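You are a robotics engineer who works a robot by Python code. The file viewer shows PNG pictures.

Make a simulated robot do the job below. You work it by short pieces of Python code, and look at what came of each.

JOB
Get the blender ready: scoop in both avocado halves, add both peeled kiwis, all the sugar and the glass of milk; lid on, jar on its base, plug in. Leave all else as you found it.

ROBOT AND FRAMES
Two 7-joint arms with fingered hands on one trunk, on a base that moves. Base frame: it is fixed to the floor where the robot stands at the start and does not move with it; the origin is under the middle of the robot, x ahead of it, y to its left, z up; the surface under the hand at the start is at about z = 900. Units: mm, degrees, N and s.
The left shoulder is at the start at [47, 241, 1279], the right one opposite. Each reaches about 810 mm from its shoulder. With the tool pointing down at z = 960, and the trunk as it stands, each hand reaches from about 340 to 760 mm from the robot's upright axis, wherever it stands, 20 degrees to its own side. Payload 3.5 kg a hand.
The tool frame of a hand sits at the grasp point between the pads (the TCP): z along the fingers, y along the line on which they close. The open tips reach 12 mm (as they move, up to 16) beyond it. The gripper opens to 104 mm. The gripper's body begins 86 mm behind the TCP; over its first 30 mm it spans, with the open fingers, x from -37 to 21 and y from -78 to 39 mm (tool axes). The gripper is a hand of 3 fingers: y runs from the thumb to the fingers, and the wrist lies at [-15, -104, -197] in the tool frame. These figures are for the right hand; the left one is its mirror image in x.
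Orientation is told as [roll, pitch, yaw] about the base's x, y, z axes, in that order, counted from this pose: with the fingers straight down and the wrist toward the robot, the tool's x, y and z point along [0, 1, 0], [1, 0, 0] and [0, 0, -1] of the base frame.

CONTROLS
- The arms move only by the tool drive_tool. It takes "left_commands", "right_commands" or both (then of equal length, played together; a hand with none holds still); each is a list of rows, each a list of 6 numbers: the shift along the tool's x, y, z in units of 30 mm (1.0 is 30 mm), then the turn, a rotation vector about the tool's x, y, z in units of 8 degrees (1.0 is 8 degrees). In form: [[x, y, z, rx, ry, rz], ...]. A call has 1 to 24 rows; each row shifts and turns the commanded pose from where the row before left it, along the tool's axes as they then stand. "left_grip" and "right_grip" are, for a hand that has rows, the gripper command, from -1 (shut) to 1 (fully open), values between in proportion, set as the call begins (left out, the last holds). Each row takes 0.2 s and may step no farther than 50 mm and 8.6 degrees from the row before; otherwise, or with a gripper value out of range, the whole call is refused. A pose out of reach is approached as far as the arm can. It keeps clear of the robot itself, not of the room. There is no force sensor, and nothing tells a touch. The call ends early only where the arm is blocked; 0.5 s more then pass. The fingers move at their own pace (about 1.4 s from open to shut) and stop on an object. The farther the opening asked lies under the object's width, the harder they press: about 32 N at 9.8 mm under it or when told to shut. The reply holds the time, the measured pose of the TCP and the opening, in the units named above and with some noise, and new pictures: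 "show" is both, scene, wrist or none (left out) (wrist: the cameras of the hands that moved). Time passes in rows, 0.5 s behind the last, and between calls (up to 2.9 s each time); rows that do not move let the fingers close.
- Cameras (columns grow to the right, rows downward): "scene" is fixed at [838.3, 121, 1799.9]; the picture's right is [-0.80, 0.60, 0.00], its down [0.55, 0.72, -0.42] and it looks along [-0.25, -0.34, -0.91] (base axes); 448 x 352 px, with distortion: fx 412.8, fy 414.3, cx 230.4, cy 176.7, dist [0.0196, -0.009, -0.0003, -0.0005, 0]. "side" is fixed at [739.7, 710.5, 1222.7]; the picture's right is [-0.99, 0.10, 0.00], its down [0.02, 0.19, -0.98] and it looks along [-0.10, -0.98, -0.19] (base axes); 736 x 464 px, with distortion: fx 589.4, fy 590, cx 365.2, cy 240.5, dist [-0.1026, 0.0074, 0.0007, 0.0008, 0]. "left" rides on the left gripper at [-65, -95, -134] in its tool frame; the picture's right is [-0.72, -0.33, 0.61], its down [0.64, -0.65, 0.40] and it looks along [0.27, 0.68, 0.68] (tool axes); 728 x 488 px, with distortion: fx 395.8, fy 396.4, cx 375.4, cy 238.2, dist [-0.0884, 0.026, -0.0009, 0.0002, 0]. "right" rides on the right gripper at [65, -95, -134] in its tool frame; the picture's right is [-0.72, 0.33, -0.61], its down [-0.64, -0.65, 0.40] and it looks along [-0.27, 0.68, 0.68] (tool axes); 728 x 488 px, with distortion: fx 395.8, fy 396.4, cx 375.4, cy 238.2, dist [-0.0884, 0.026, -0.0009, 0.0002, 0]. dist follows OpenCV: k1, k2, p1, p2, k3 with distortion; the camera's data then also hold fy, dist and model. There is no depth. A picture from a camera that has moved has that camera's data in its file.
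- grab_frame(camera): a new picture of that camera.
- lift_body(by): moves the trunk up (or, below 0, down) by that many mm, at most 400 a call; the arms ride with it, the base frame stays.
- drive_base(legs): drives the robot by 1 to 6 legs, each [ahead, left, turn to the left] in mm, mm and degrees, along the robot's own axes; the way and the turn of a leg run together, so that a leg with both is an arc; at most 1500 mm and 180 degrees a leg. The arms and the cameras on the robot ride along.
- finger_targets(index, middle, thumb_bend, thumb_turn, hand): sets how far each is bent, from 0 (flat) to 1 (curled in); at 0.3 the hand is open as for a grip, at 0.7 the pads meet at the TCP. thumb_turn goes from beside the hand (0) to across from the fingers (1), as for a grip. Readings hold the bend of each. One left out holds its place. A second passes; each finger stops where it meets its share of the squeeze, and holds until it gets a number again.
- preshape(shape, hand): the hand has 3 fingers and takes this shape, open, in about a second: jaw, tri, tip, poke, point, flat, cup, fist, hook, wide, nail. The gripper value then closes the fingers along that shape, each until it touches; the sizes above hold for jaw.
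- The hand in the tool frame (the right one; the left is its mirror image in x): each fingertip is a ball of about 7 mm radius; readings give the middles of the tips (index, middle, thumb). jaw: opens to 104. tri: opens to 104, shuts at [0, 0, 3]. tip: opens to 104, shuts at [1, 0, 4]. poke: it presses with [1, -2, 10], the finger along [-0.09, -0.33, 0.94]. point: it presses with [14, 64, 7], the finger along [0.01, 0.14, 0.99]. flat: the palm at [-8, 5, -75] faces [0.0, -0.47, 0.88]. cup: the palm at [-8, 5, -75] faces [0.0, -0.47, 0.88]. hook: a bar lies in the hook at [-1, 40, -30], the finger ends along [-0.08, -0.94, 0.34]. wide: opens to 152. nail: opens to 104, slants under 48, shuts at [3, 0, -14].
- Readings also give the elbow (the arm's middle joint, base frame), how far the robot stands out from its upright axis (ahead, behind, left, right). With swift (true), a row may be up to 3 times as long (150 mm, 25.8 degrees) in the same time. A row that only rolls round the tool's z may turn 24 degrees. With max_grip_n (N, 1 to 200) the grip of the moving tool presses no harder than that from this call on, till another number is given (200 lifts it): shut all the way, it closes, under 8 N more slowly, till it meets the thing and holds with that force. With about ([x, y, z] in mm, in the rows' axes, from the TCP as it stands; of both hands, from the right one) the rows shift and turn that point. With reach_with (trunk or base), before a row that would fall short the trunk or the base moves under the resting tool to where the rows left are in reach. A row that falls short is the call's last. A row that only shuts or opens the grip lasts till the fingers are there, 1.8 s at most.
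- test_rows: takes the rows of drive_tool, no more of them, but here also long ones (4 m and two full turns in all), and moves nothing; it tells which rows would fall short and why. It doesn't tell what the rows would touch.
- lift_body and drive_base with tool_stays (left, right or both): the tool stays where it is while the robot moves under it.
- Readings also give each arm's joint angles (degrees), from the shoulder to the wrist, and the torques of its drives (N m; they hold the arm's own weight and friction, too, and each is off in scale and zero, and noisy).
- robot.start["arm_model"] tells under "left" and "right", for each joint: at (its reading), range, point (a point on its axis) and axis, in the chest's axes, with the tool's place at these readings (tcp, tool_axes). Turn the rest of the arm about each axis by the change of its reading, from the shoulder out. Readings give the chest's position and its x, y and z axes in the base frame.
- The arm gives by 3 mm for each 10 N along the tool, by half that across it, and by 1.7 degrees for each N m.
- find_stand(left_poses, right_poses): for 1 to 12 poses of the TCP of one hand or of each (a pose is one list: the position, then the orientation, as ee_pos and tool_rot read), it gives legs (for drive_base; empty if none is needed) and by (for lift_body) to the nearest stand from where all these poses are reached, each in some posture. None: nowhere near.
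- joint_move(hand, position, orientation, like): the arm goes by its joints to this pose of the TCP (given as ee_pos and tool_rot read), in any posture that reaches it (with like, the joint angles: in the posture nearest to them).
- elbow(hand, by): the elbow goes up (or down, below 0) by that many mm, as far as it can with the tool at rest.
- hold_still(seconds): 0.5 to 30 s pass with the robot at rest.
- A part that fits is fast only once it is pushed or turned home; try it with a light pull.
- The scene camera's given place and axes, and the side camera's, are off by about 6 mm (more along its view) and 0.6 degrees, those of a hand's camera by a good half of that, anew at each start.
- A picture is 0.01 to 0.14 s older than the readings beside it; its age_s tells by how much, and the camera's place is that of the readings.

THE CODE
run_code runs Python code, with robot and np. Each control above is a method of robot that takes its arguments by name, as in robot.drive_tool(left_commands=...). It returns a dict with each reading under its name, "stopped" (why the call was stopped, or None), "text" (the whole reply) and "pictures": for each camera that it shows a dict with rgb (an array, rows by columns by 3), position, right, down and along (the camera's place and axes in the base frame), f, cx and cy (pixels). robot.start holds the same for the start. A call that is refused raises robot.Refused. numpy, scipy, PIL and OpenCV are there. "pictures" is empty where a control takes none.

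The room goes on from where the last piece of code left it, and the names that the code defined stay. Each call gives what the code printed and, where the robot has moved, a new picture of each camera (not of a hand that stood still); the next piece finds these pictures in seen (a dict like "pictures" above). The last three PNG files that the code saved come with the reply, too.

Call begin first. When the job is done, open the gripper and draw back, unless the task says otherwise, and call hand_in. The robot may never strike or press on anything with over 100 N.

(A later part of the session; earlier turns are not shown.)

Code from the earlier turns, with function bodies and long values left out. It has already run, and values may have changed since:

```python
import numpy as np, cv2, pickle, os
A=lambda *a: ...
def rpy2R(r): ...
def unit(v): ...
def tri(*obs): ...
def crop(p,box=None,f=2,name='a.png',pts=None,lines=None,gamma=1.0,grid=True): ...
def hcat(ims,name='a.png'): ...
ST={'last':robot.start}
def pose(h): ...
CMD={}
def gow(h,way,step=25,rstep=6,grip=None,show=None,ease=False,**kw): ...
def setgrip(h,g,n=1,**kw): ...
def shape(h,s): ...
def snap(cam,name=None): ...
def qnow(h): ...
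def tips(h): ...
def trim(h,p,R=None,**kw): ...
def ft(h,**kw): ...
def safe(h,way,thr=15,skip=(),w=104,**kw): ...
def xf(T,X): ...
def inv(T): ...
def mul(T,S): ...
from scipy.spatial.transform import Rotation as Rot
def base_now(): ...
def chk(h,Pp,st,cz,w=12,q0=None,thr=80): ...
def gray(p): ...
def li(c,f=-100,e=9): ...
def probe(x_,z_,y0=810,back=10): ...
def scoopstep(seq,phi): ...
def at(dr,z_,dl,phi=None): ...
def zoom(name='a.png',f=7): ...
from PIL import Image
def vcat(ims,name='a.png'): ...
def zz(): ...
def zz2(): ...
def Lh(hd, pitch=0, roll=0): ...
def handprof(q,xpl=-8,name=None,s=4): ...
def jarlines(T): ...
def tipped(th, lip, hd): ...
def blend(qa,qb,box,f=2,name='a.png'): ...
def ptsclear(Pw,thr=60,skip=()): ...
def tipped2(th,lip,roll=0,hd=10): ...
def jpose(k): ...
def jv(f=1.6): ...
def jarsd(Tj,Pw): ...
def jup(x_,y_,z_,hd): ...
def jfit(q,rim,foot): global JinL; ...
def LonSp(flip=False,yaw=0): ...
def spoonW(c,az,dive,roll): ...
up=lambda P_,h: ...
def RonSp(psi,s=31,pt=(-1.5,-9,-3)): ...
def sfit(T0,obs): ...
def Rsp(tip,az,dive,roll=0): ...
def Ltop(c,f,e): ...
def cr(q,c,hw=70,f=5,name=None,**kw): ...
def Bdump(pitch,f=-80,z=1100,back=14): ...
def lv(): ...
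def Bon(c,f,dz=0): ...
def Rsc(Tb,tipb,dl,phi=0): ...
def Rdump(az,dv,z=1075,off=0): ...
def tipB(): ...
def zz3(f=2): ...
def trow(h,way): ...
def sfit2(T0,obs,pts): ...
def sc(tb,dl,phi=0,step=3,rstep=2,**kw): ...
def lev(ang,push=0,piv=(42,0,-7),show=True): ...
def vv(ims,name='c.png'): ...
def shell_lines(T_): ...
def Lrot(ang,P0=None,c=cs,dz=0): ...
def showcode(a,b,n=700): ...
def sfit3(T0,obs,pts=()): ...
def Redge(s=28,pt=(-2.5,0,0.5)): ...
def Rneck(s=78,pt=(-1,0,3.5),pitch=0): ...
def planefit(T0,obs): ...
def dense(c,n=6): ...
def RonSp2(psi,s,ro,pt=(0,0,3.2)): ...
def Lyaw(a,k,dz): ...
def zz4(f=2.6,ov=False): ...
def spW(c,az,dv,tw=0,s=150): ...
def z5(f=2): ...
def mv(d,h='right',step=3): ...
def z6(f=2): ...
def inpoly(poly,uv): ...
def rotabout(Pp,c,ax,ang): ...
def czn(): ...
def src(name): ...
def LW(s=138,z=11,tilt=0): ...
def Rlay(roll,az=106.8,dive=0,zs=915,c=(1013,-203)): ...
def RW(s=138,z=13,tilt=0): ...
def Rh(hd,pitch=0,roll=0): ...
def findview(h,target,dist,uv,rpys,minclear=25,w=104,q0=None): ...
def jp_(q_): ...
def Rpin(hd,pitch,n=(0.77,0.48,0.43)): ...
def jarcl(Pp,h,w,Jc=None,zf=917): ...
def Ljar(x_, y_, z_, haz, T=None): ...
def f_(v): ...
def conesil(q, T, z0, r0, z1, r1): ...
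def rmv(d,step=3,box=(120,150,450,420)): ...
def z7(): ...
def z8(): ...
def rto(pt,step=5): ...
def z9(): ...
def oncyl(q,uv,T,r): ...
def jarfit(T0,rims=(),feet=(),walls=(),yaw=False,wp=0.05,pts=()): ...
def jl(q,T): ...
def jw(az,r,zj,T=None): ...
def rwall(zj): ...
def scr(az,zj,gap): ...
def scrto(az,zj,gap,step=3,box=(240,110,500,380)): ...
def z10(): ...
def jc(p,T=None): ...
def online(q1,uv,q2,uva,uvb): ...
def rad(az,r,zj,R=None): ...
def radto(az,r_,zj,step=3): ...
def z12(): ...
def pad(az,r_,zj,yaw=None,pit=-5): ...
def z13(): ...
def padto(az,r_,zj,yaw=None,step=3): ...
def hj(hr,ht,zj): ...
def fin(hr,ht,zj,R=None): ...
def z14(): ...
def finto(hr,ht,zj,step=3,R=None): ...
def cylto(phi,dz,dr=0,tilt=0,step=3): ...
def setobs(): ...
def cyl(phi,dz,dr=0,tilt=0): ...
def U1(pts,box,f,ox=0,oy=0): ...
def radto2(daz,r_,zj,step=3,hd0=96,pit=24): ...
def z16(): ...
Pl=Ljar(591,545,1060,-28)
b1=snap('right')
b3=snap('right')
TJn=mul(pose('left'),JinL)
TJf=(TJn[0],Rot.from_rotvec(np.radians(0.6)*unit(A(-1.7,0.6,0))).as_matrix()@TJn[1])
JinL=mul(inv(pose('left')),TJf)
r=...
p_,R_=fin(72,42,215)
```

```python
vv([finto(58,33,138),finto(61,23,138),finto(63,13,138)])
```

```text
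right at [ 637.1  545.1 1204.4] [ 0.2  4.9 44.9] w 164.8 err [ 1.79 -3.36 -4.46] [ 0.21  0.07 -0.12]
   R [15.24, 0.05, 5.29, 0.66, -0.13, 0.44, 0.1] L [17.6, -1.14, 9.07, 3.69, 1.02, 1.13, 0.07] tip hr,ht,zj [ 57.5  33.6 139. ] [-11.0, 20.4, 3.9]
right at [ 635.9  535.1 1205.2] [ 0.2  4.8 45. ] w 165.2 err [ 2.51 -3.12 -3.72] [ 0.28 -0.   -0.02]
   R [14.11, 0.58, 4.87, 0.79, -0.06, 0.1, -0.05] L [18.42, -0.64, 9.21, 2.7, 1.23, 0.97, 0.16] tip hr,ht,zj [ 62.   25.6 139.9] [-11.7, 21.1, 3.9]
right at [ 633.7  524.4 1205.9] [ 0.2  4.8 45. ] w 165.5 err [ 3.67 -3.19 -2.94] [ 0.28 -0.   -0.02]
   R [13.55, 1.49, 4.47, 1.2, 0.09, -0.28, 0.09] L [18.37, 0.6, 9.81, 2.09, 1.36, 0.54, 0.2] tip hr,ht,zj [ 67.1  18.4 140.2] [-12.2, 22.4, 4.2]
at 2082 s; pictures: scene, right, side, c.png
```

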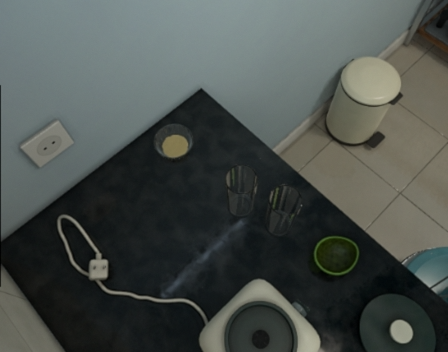

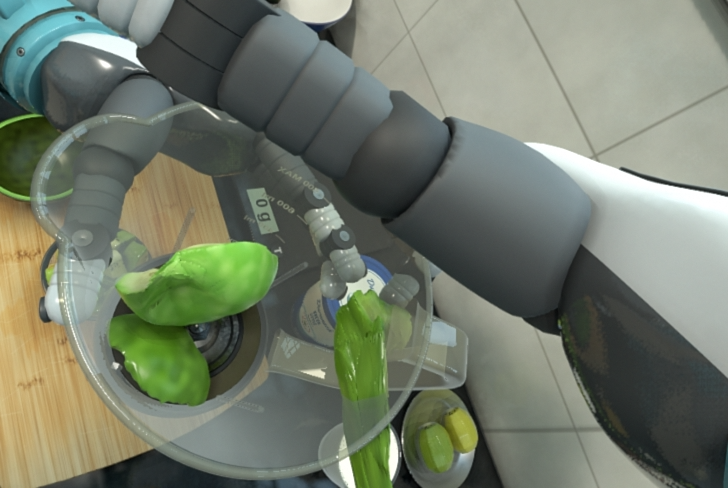

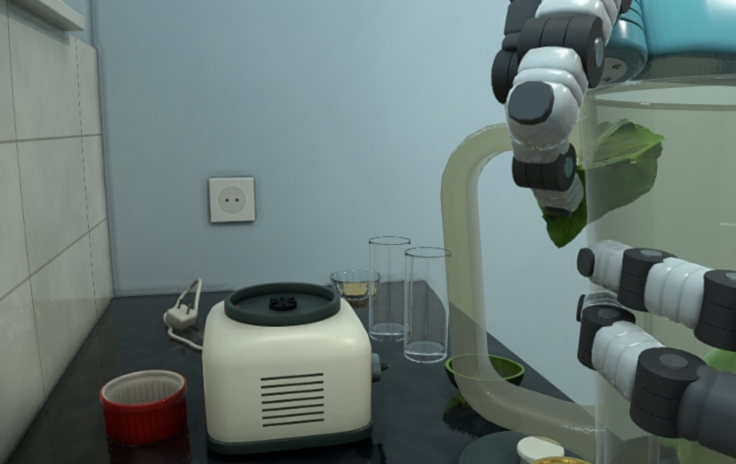

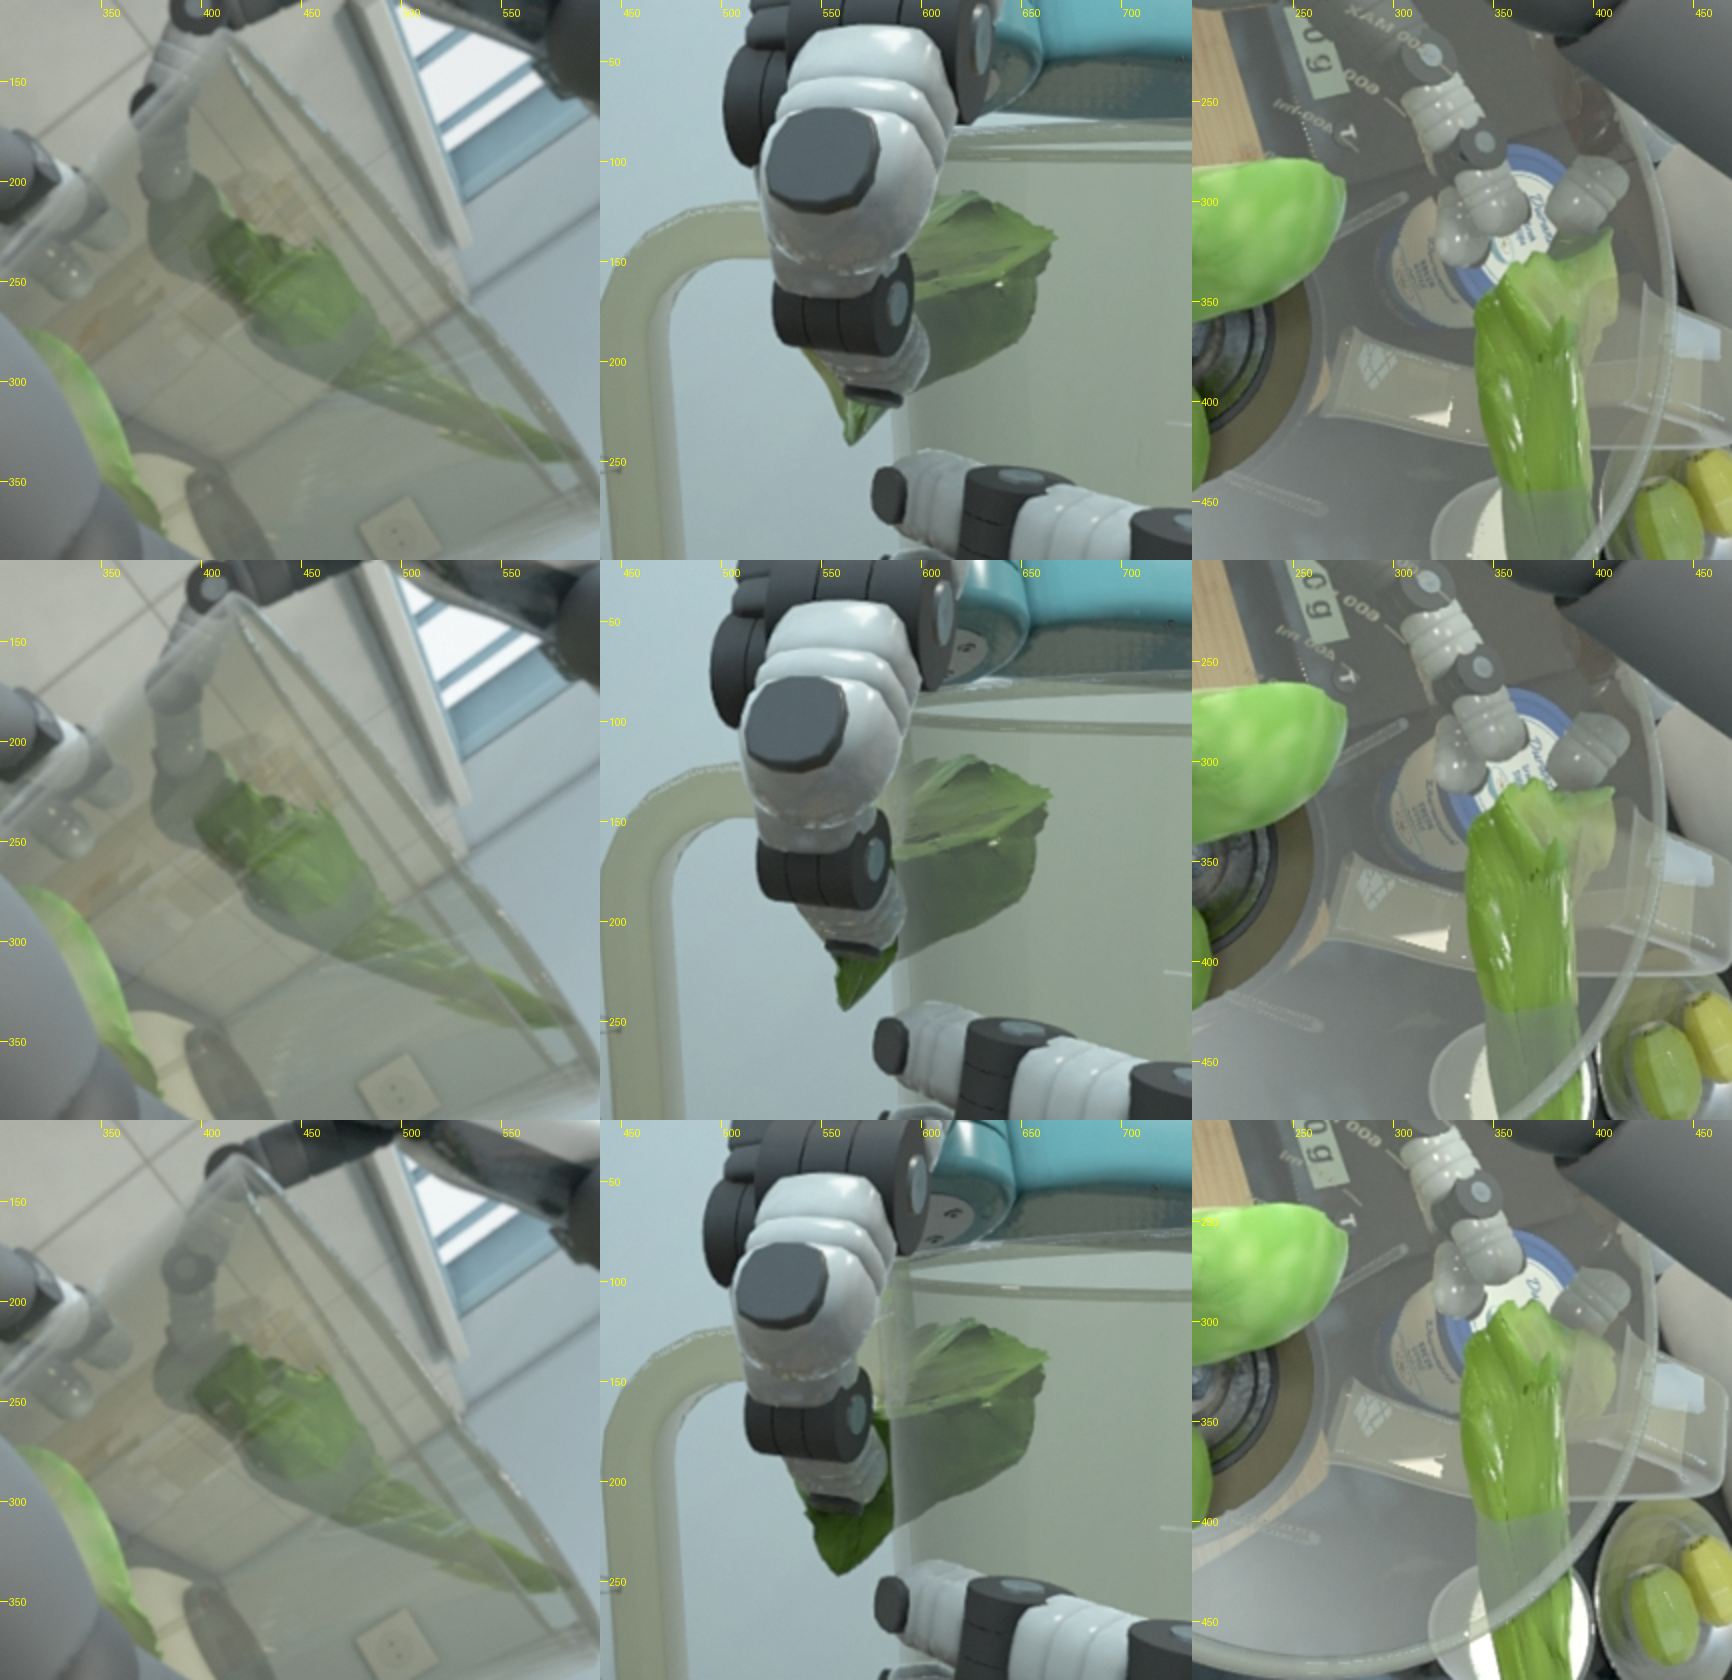

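```python
vv([finto(59,6,137),finto(59,-1,136)])
```

```text
right at [ 626.   520.1 1203.3] [ 0.1  4.7 45. ] w 165.6 err [ 4.99 -1.91 -4.48] [ 0.28 -0.14 -0.01]
   R [13.2, 0.52, 4.05, 1.55, 0.79, -0.49, 0.04] L [18.78, 1.52, 10.71, 1.57, 1.63, -0.13, 0.25] tip hr,ht,zj [ 61.9  16.3 136.7] [-11.2, 26.2, 5.3]
right at [ 622.5  510.8 1202.6] [ 0.1  4.6 45. ] w 165.6 err [ 5.05 -3.54 -3.74] [ 0.35 -0.21 -0.01]
   R [12.06, 1.18, 3.96, 1.81, 1.14, -1.11, 0.08] L [19.48, 2.89, 11.28, -0.96, 1.95, -0.95, 0.42] tip hr,ht,zj [ 64.4   8.9 136.6] [-10.6, 25.2, 4.1]
at 2085 s; pictures: scene, right, left, side, c.png
```

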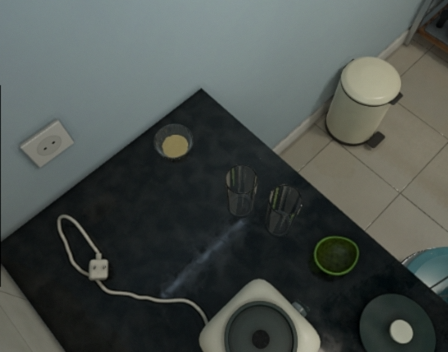

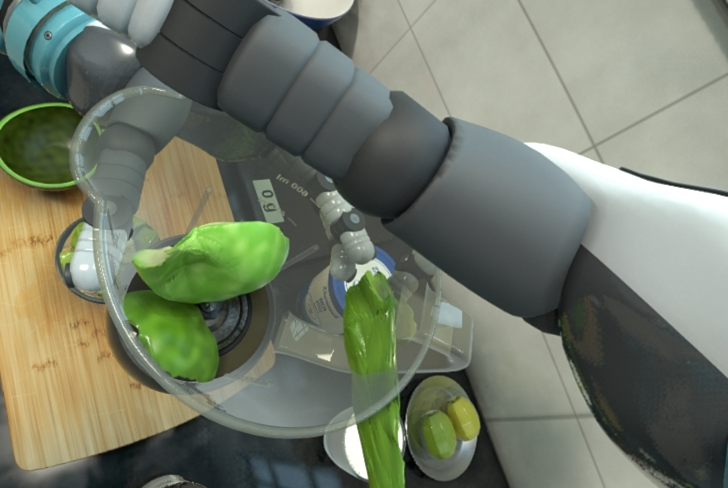

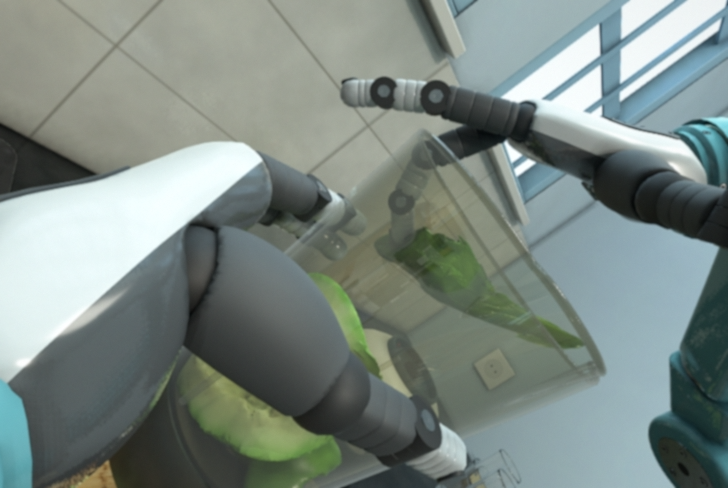

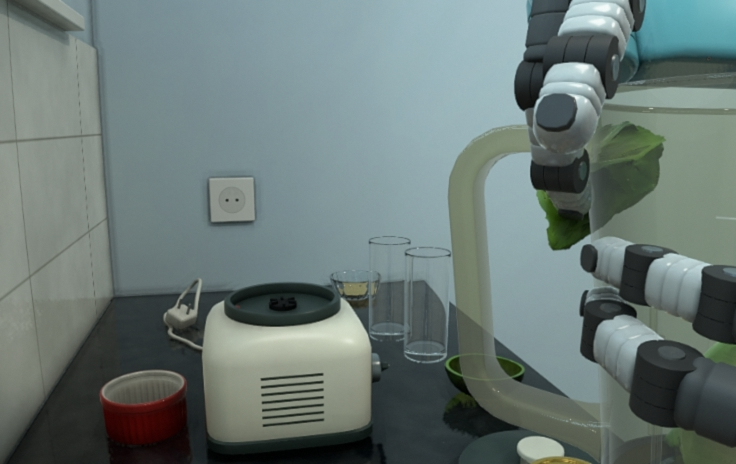

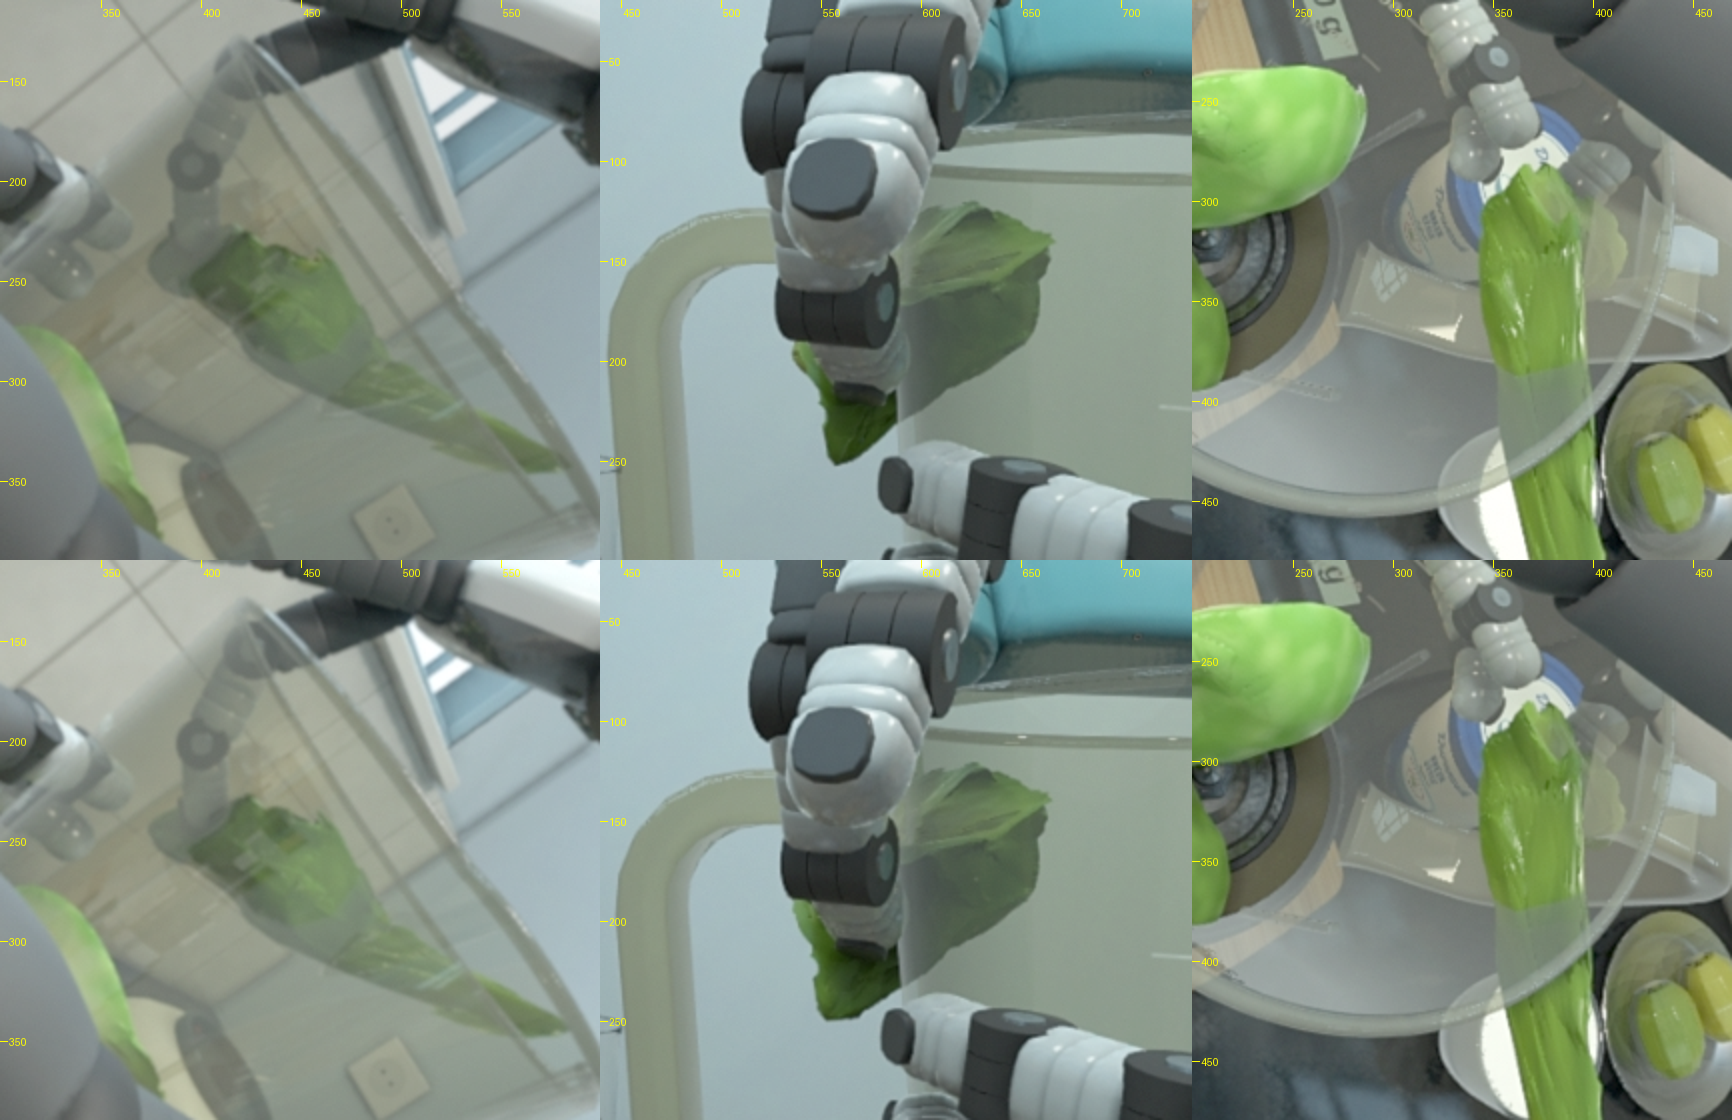

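```python
vv([finto(64,14,138,4),finto(70,36,146,5)])
```

```text
right at [ 629.3  520.3 1203.8] [ 0.1  4.9 44.9] w 165.7 err [ 3.35 -2.96 -5.22] [ 0.14 -0.   -0.11]
   R [14.6, 0.11, 4.8, 0.95, 0.27, -0.02, 0.05] L [17.08, 1.35, 9.83, 1.89, 1.32, -0.04, 0.17] tip hr,ht,zj [ 63.8  13.8 137.7] [-11.0, 21.9, 4.5]
right at [ 647.2  536.7 1213.5] [ 0.2  5.  44.9] w 165.8 err [ 2.67 -5.24 -3.3 ] [ 0.14  0.14 -0.12]
   R [15.42, 0.09, 4.72, 1.18, -0.18, 0.48, 0.1] L [17.87, -1.08, 9.03, 3.77, 0.97, 1.21, 0.09] tip hr,ht,zj [ 66.6  24.9 151.4] [-10.1, 12.3, 1.5]
at 2088 s; pictures: scene, right, left, side, c.png
```

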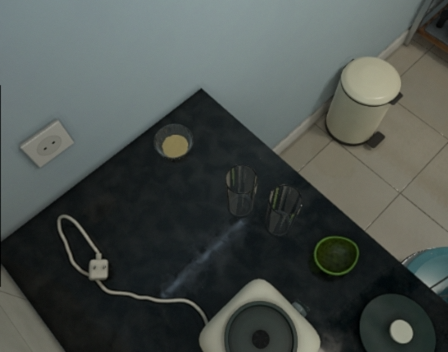

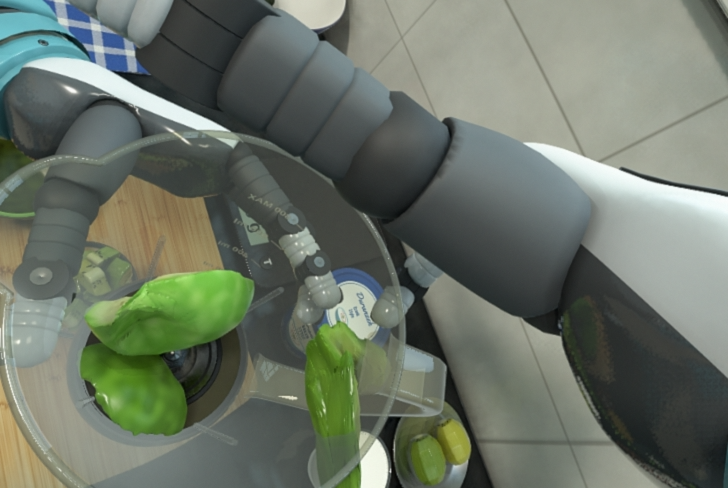

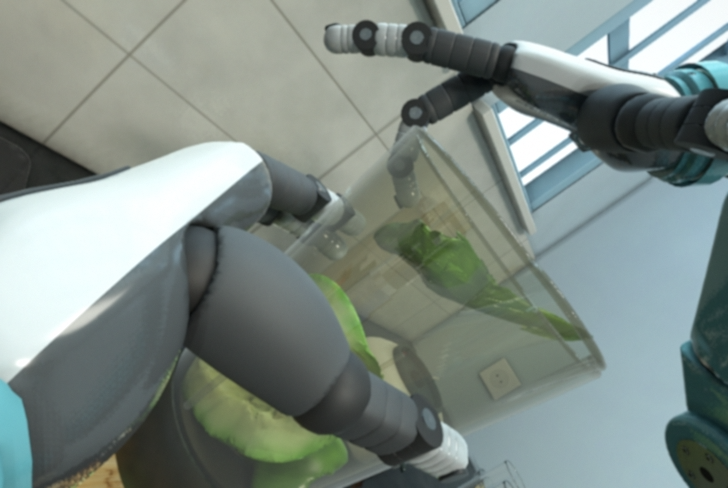

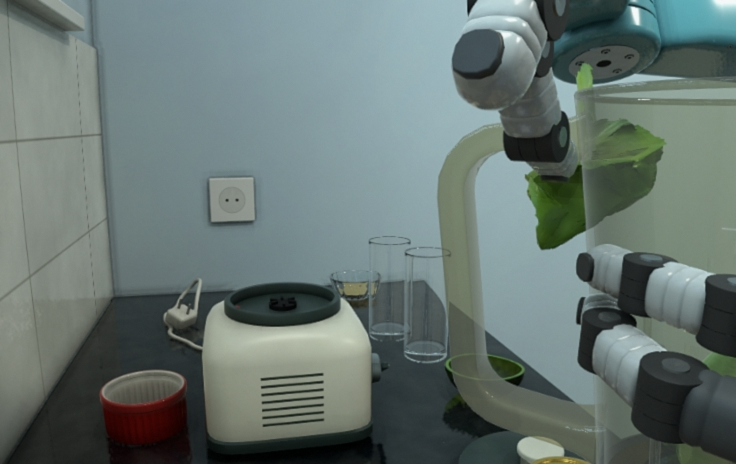

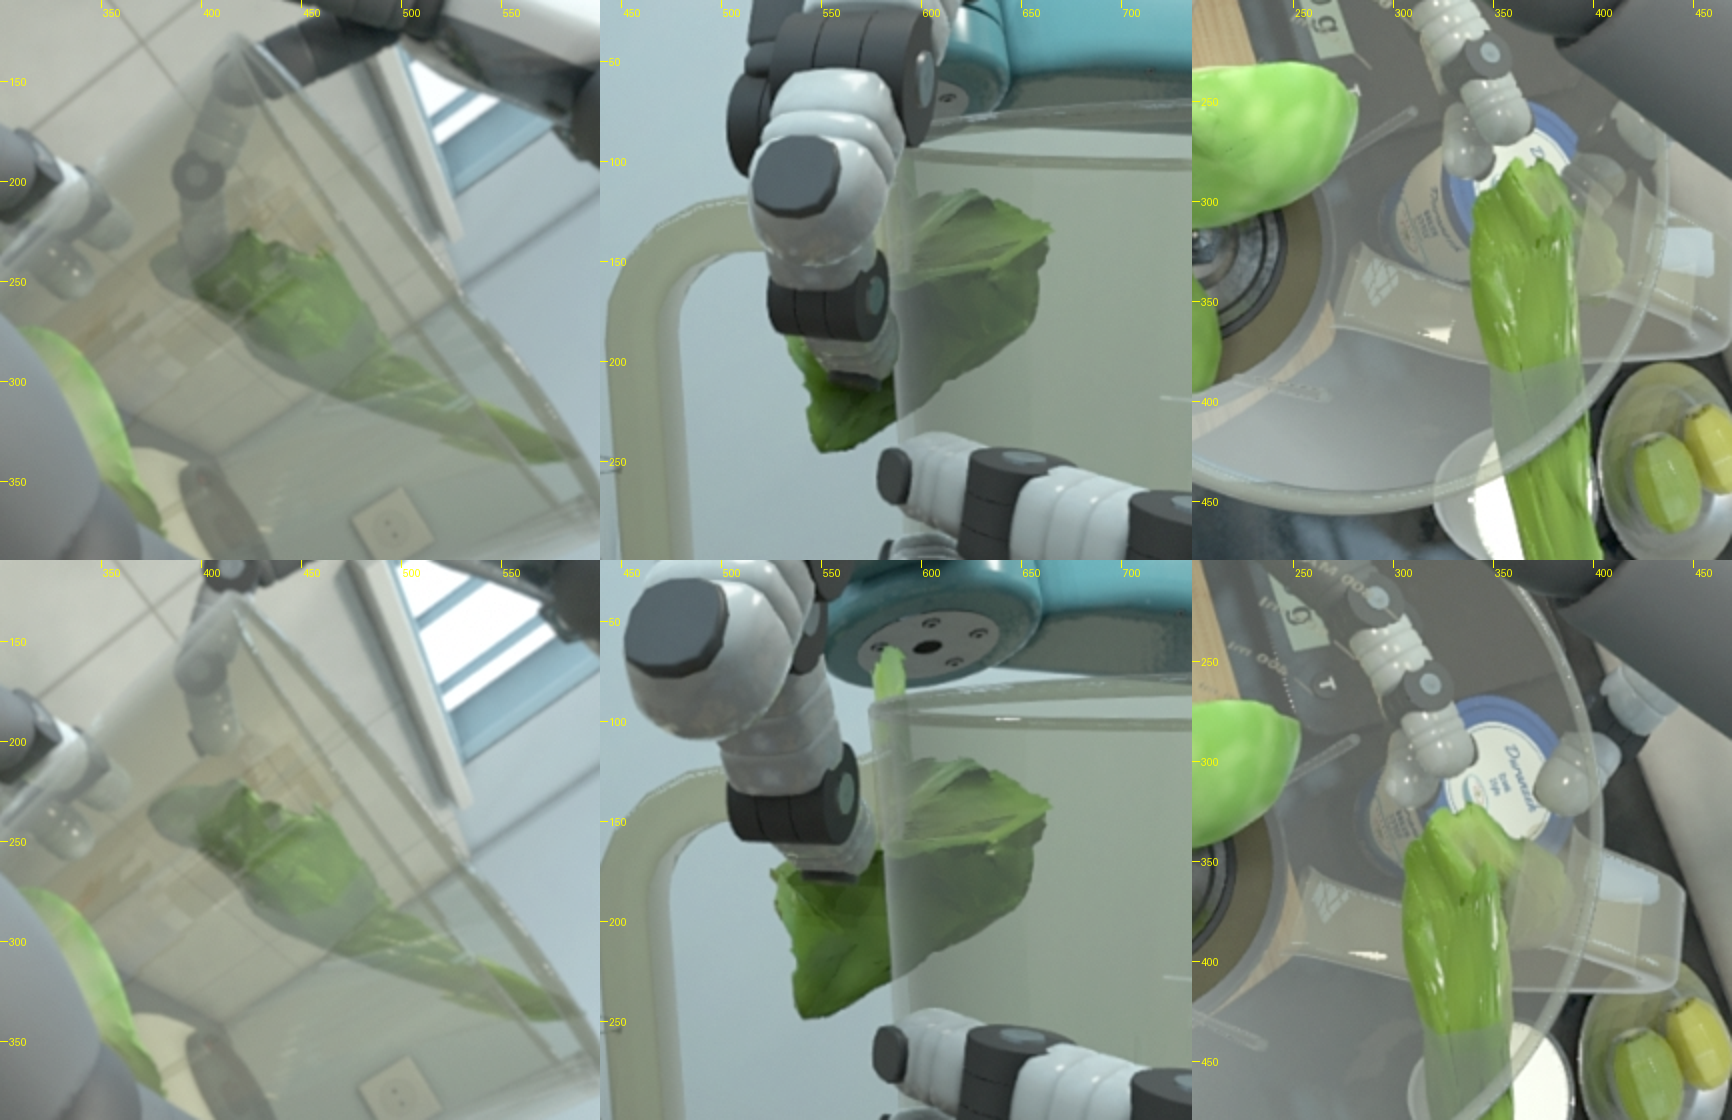

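```python
_=finto(76,46,150,5); _=finto(80,46,220,8)
gow('right',[(A(640,500,1325),rpy2R([0,-5,65]))],step=12)
r=shape('right','hook'); r=setgrip('right',1,3,max_grip_n=200); print(ST['last']['right_fingertips'],ST['last']['right_bend'])
for g in (0.6,0.2):
    setgrip('right',g,2); print(g,ST['last']['right_fingertips'],ST['last']['right_bend'])
setgrip('right',1,2)
for hz in (-28,-45,-60):
  for z_ in (1130,1190):
    for pit in (10,25):
        R_=rpy2R([0,pit,hz+175]); p_=A(591,545,z_)+A(np.cos(np.radians(hz-5)),np.sin(np.radians(hz-5)),0)*46-R_@A(-2,25,-10)
        print(hz,z_,pit,p_.round(),chk('right',(p_,R_),base_now(),czn(),w=104,thr=-100,q0=A(90,25,-45,70,80,-95,-70))[:2])
```

```text
right at [ 659.6  545.8 1216.1] [ 0.3  5.1 44.9] w 165.8 err [ 2.31 -4.3  -4.43] [ 0.14  0.28 -0.13]
   R [15.34, -0.01, 4.71, 1.07, -0.16, 0.61, 0.07] L [17.45, -1.29, 9.06, 3.8, 0.99, 1.16, 0.09] tip hr,ht,zj [ 73.4  38.6 153.9] [-10.1, 12.3, 1.5]
right at [ 662.8  547.1 1287.4] [ 0.4  5.  44.9] w 165.8 err [ 1.67 -1.75 -3.22] [ 0.28  0.28 -0.13]
   R [15.27, 0.13, 4.1, 0.66, -0.01, 0.56, 0.04] L [17.45, -1.14, 8.9, 3.5, 0.96, 1.14, 0.1] tip hr,ht,zj [ 75.5  40.9 225.3] [-10.1, 12.3, 1.5]
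right at [ 643.4  495.  1321. ] [ 0.2 -5.1 64.9] w 165.8 err [ 3.4 -5.  -4. ] [ 0.17  0.14 -0.08]
right at [ 643.5  494.9 1321.2] [ 0.2 -5.3 64.8] w 40.0 err [ 3.5 -5.1 -3.8] [ 0.36  0.05 -0.18]
[[8.4, 34.3, -17.4], [-11.5, 37.3, -11.6], [48.3, 48.9, -41.6]] [0.59, 0.53, 0.76, 0.14]
right at [ 643.5  494.9 1321.2] [ 0.2 -5.3 64.8] w 31.8 err [ 3.5 -5.1 -3.8] [ 0.36  0.05 -0.18]
0.6 [[7.8, 23.1, -22.4], [-11.0, 24.7, -17.7], [48.1, 48.5, -42.5]] [0.72, 0.7, 0.76, 0.13]
right at [ 643.5  494.9 1321.2] [ 0.2 -5.3 64.8] w 23.7 err [ 3.5 -5.1 -3.8] [ 0.36  0.05 -0.18]
0.2 [[6.7, 13.9, -28.7], [-10.4, 14.6, -23.8], [48.1, 48.5, -42.5]] [0.78, 0.76, 0.76, 0.13]
right at [ 643.5  495.  1321.2] [ 0.2 -5.3 64.8] w 40.0 err [ 3.5 -5.  -3.8] [ 0.36  0.05 -0.18]
-28 1130 10 [ 651.  504. 1124.] ([90, 5, -57, 26, 85, -108, -103], 0.0)
-28 1130 25 [ 651.  504. 1132.] ([88, 10, -61, 49, 79, -107, -90], 0.1)
-28 1190 10 [ 651.  504. 1184.] ([99, 1, -56, 15, 84, -113, -106], 1.8)
-28 1190 25 [ 651.  504. 1192.] ([95, 8, -60, 43, 80, -112, -91], 0.2)
-45 1130 10 [ 636.  488. 1124.] ([81, 18, -51, 55, 86, -104, -74], 0.0)
-45 1130 25 [ 636.  488. 1132.] ([84, 16, -58, 61, 78, -106, -68], 0.0)
-45 1190 10 [ 636.  488. 1184.] ([89, 16, -51, 51, 88, -109, -73], 0.0)
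-45 1190 25 [ 636.  488. 1192.] ([91, 14, -57, 56, 81, -111, -68], 0.0)
-60 1130 10 [ 620.  479. 1124.] ([76, 25, -49, 71, 85, -100, -54], 0.0)
-60 1130 25 [ 620.  478. 1132.] ([82, 20, -56, 70, 78, -105, -49], 0.1)
-60 1190 10 [ 620.  479. 1184.] ([83, 23, -47, 68, 87, -105, -51], 0.0)
-60 1190 25 [ 620.  478. 1192.] ([89, 18, -55, 66, 80, -110, -49], 0.0)
at 2098 s; pictures: scene, right, side
```

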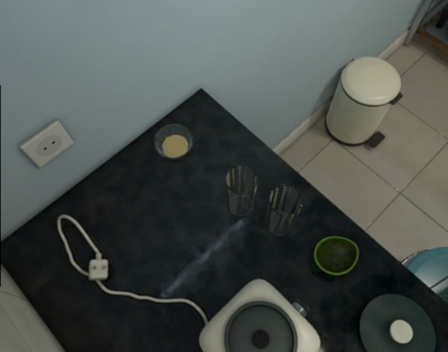

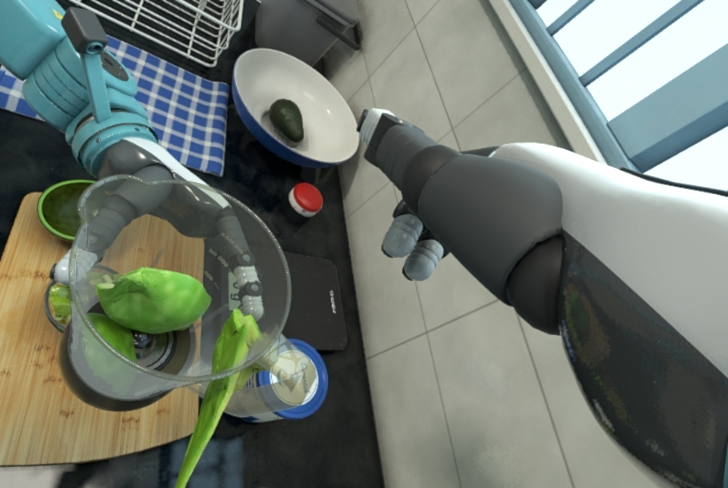

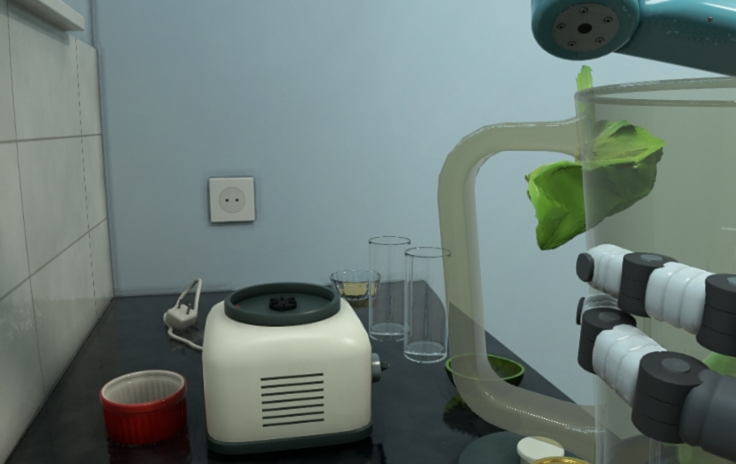

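```python
Pl=Ljar(596,548,1020,-44); print(chk('left',Pl,base_now(),czn(),w=100,thr=40)); gow('left',[Pl],step=5,rstep=2); setobs()
gow('right',[(A(640,480,1290),rpy2R([-30,20,75]))],step=15)
b1=snap('right')
gow('right',[(A(660,530,1290),rpy2R([-22,36,100]))],step=15)
b3=snap('right'); c_=snap('side'); a=snap('left')
TJn=mul(pose('left'),JinL)
hcat([crop(b1,(70,0,370,310),3,None,gamma=.7,lines=jarlines(TJn)[:2]),crop(b3,(110,0,410,310),3,None,gamma=.7,lines=jarlines(TJn)[:2])],'c.png')
```

```text
([71, 8, -86, 38, 3, 61, 161], 0.1, {'jar': (-22, 'hand11'), 'jarh': (14, 'hand8')})
left at [ 597.6  556.  1134.9] [-97.4  -0.3 -14.7] w 98.1 err [-0.96  1.26 -0.27] [ 0.19 -0.31  0.42]
right at [ 643.5  475.  1287.5] [-29.6  20.2  74.8] w 40.2 err [ 3.5 -5.  -2.5] [-0.1   0.41 -0.34]
right at [ 663.   525.  1285.6] [-21.5  35.9 100.2] w 40.2 err [ 3.  -5.  -4.4] [ 0.03  0.42 -0.09]
at 2104 s; pictures: scene, right, left, side, c.png
```

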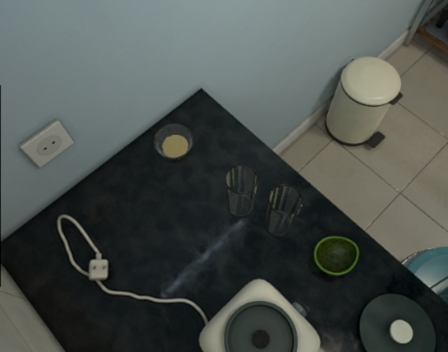

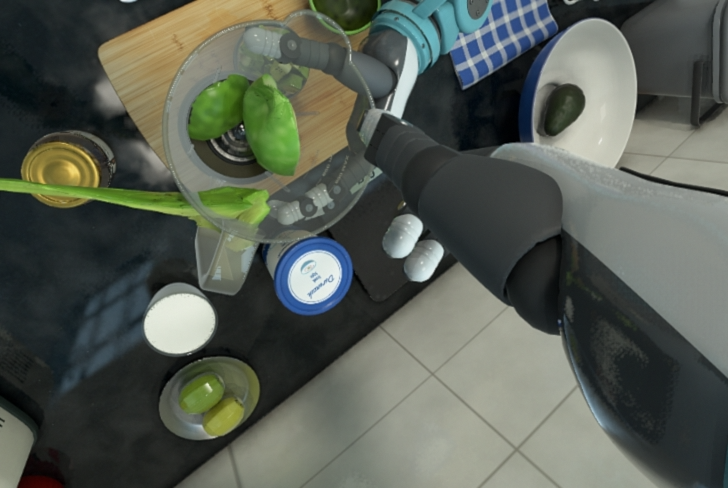

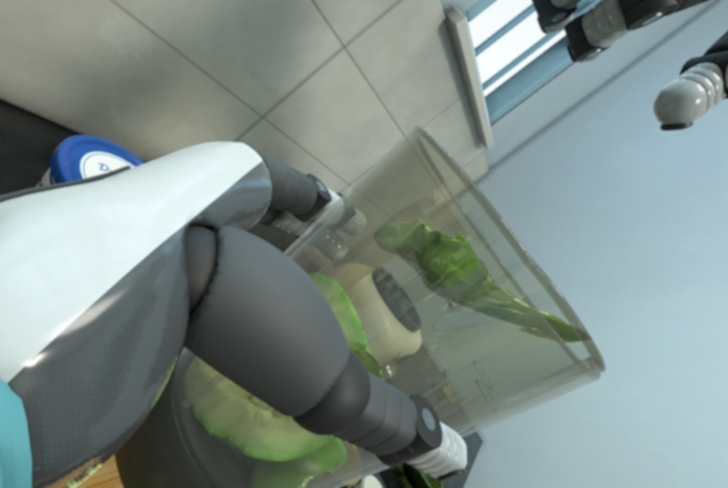

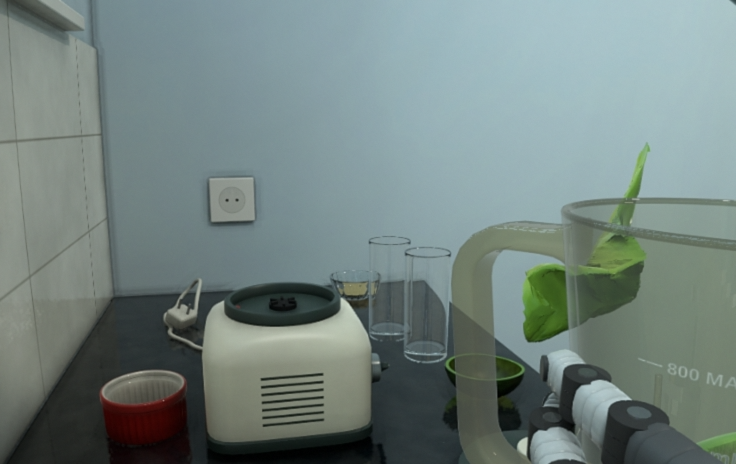

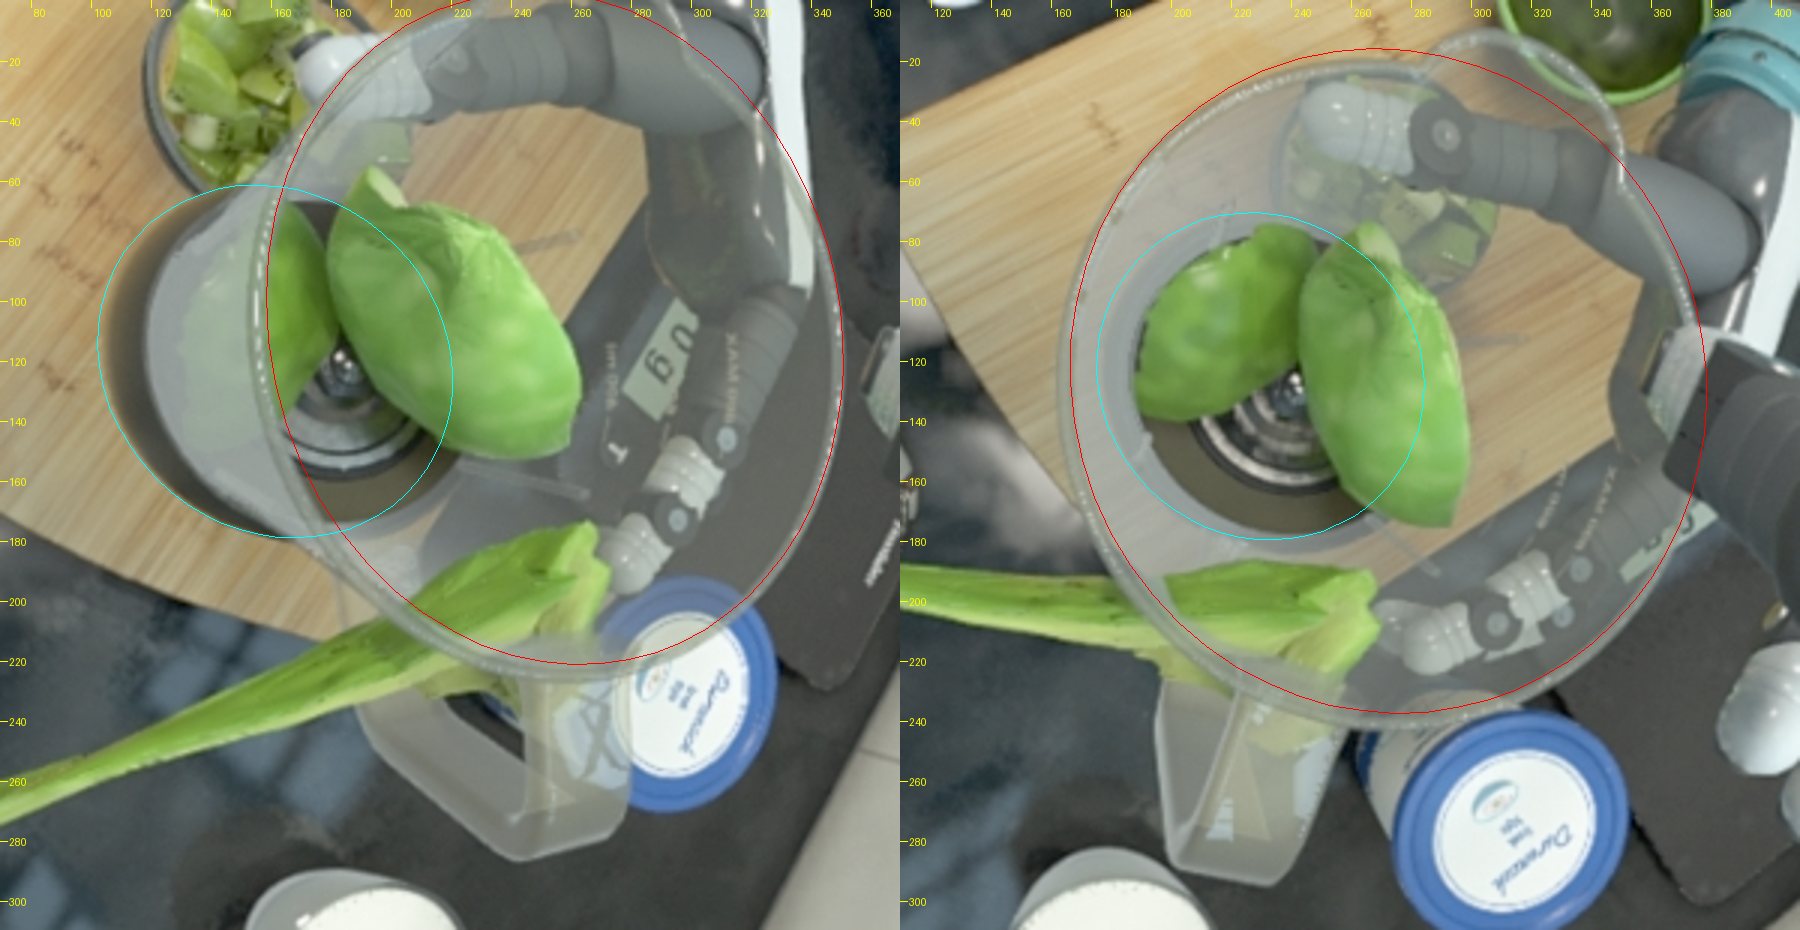

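```python
rims=[(b1,U1([(248,290),(265,175),(330,85),(280,490),(370,615),(480,672),(580,683),(720,640),(815,520),(838,390),(815,220),(745,100)],(70,0),3)),
      (b3,U1([(1058,370),(1085,220),(1170,125),(1280,70),(1400,60),(1085,530),(1170,645),(1280,712),(1400,728),(1540,700),(1650,600),(1690,300)],(110,0),3,900))]
feet=[(b1,U1([(106,330),(125,250),(180,198),(125,430),(190,500),(270,537)],(70,0),3))]
TJf=jarfit(TJn,rims,feet)
JinL=mul(inv(pose('left')),TJf); setobs()
def hco(p): return (xf(inv(mul(pose('left'),JinL)),p)[0]*A(-1,-1,1)).round()
for nm,u1,u2 in [('inner corner',(265,173),(266,189)),('notch',(247,187),(244,197)),('face',(273,191),(270,208))]:
    p_,res=tri((b1,u1),(b3,u2)); print(nm,p_.round(),np.round(res,1),hco(p_))
for nm,u1,u2 in [('flap low',(378,245),(530,343)),('inner corner',(463,236),(645,258)),('under',(420,275),(585,320))]:
    p_,res=tri((a,u1),(c_,u2)); print(nm,p_.round(),np.round(res,1),hco(p_))
hcat([crop(a,(350,170,560,360),4,None,gamma=.7,lines=[np.array([hj(np.sqrt(53.5**2-t*t),t,z_) for t in range(-35,25,3)]) for z_ in (120,130,140)]),crop(c_,(490,180,690,370),4,None,gamma=.7,lines=[np.array([hj(np.sqrt(53.5**2-t*t),t,z_) for t in range(-35,25,3)]) for z_ in (120,130,140)])],'c.png')
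```

```text
[ 0.4 -2.7  2.3  2.   0.1] rms 1.96
inner corner [ 625.  530. 1171.] [0. 0.] [ 32.   9. 150.]
notch [ 625.  517. 1165.] [0.5 0.5] [ 41.  -1. 144.]
face [ 639.  527. 1168.] [0.7 0.7] [ 44.  16. 147.]
flap low [ 654.  507. 1136.] [3.1 3.1] [ 69.  12. 116.]
inner corner [ 620.  527. 1177.] [6.3 6.3] [ 30.   3. 156.]
under [ 627.  499. 1144.] [5.7 5.7] [ 55. -13. 124.]
at 2104 s; pictures: c.png
```

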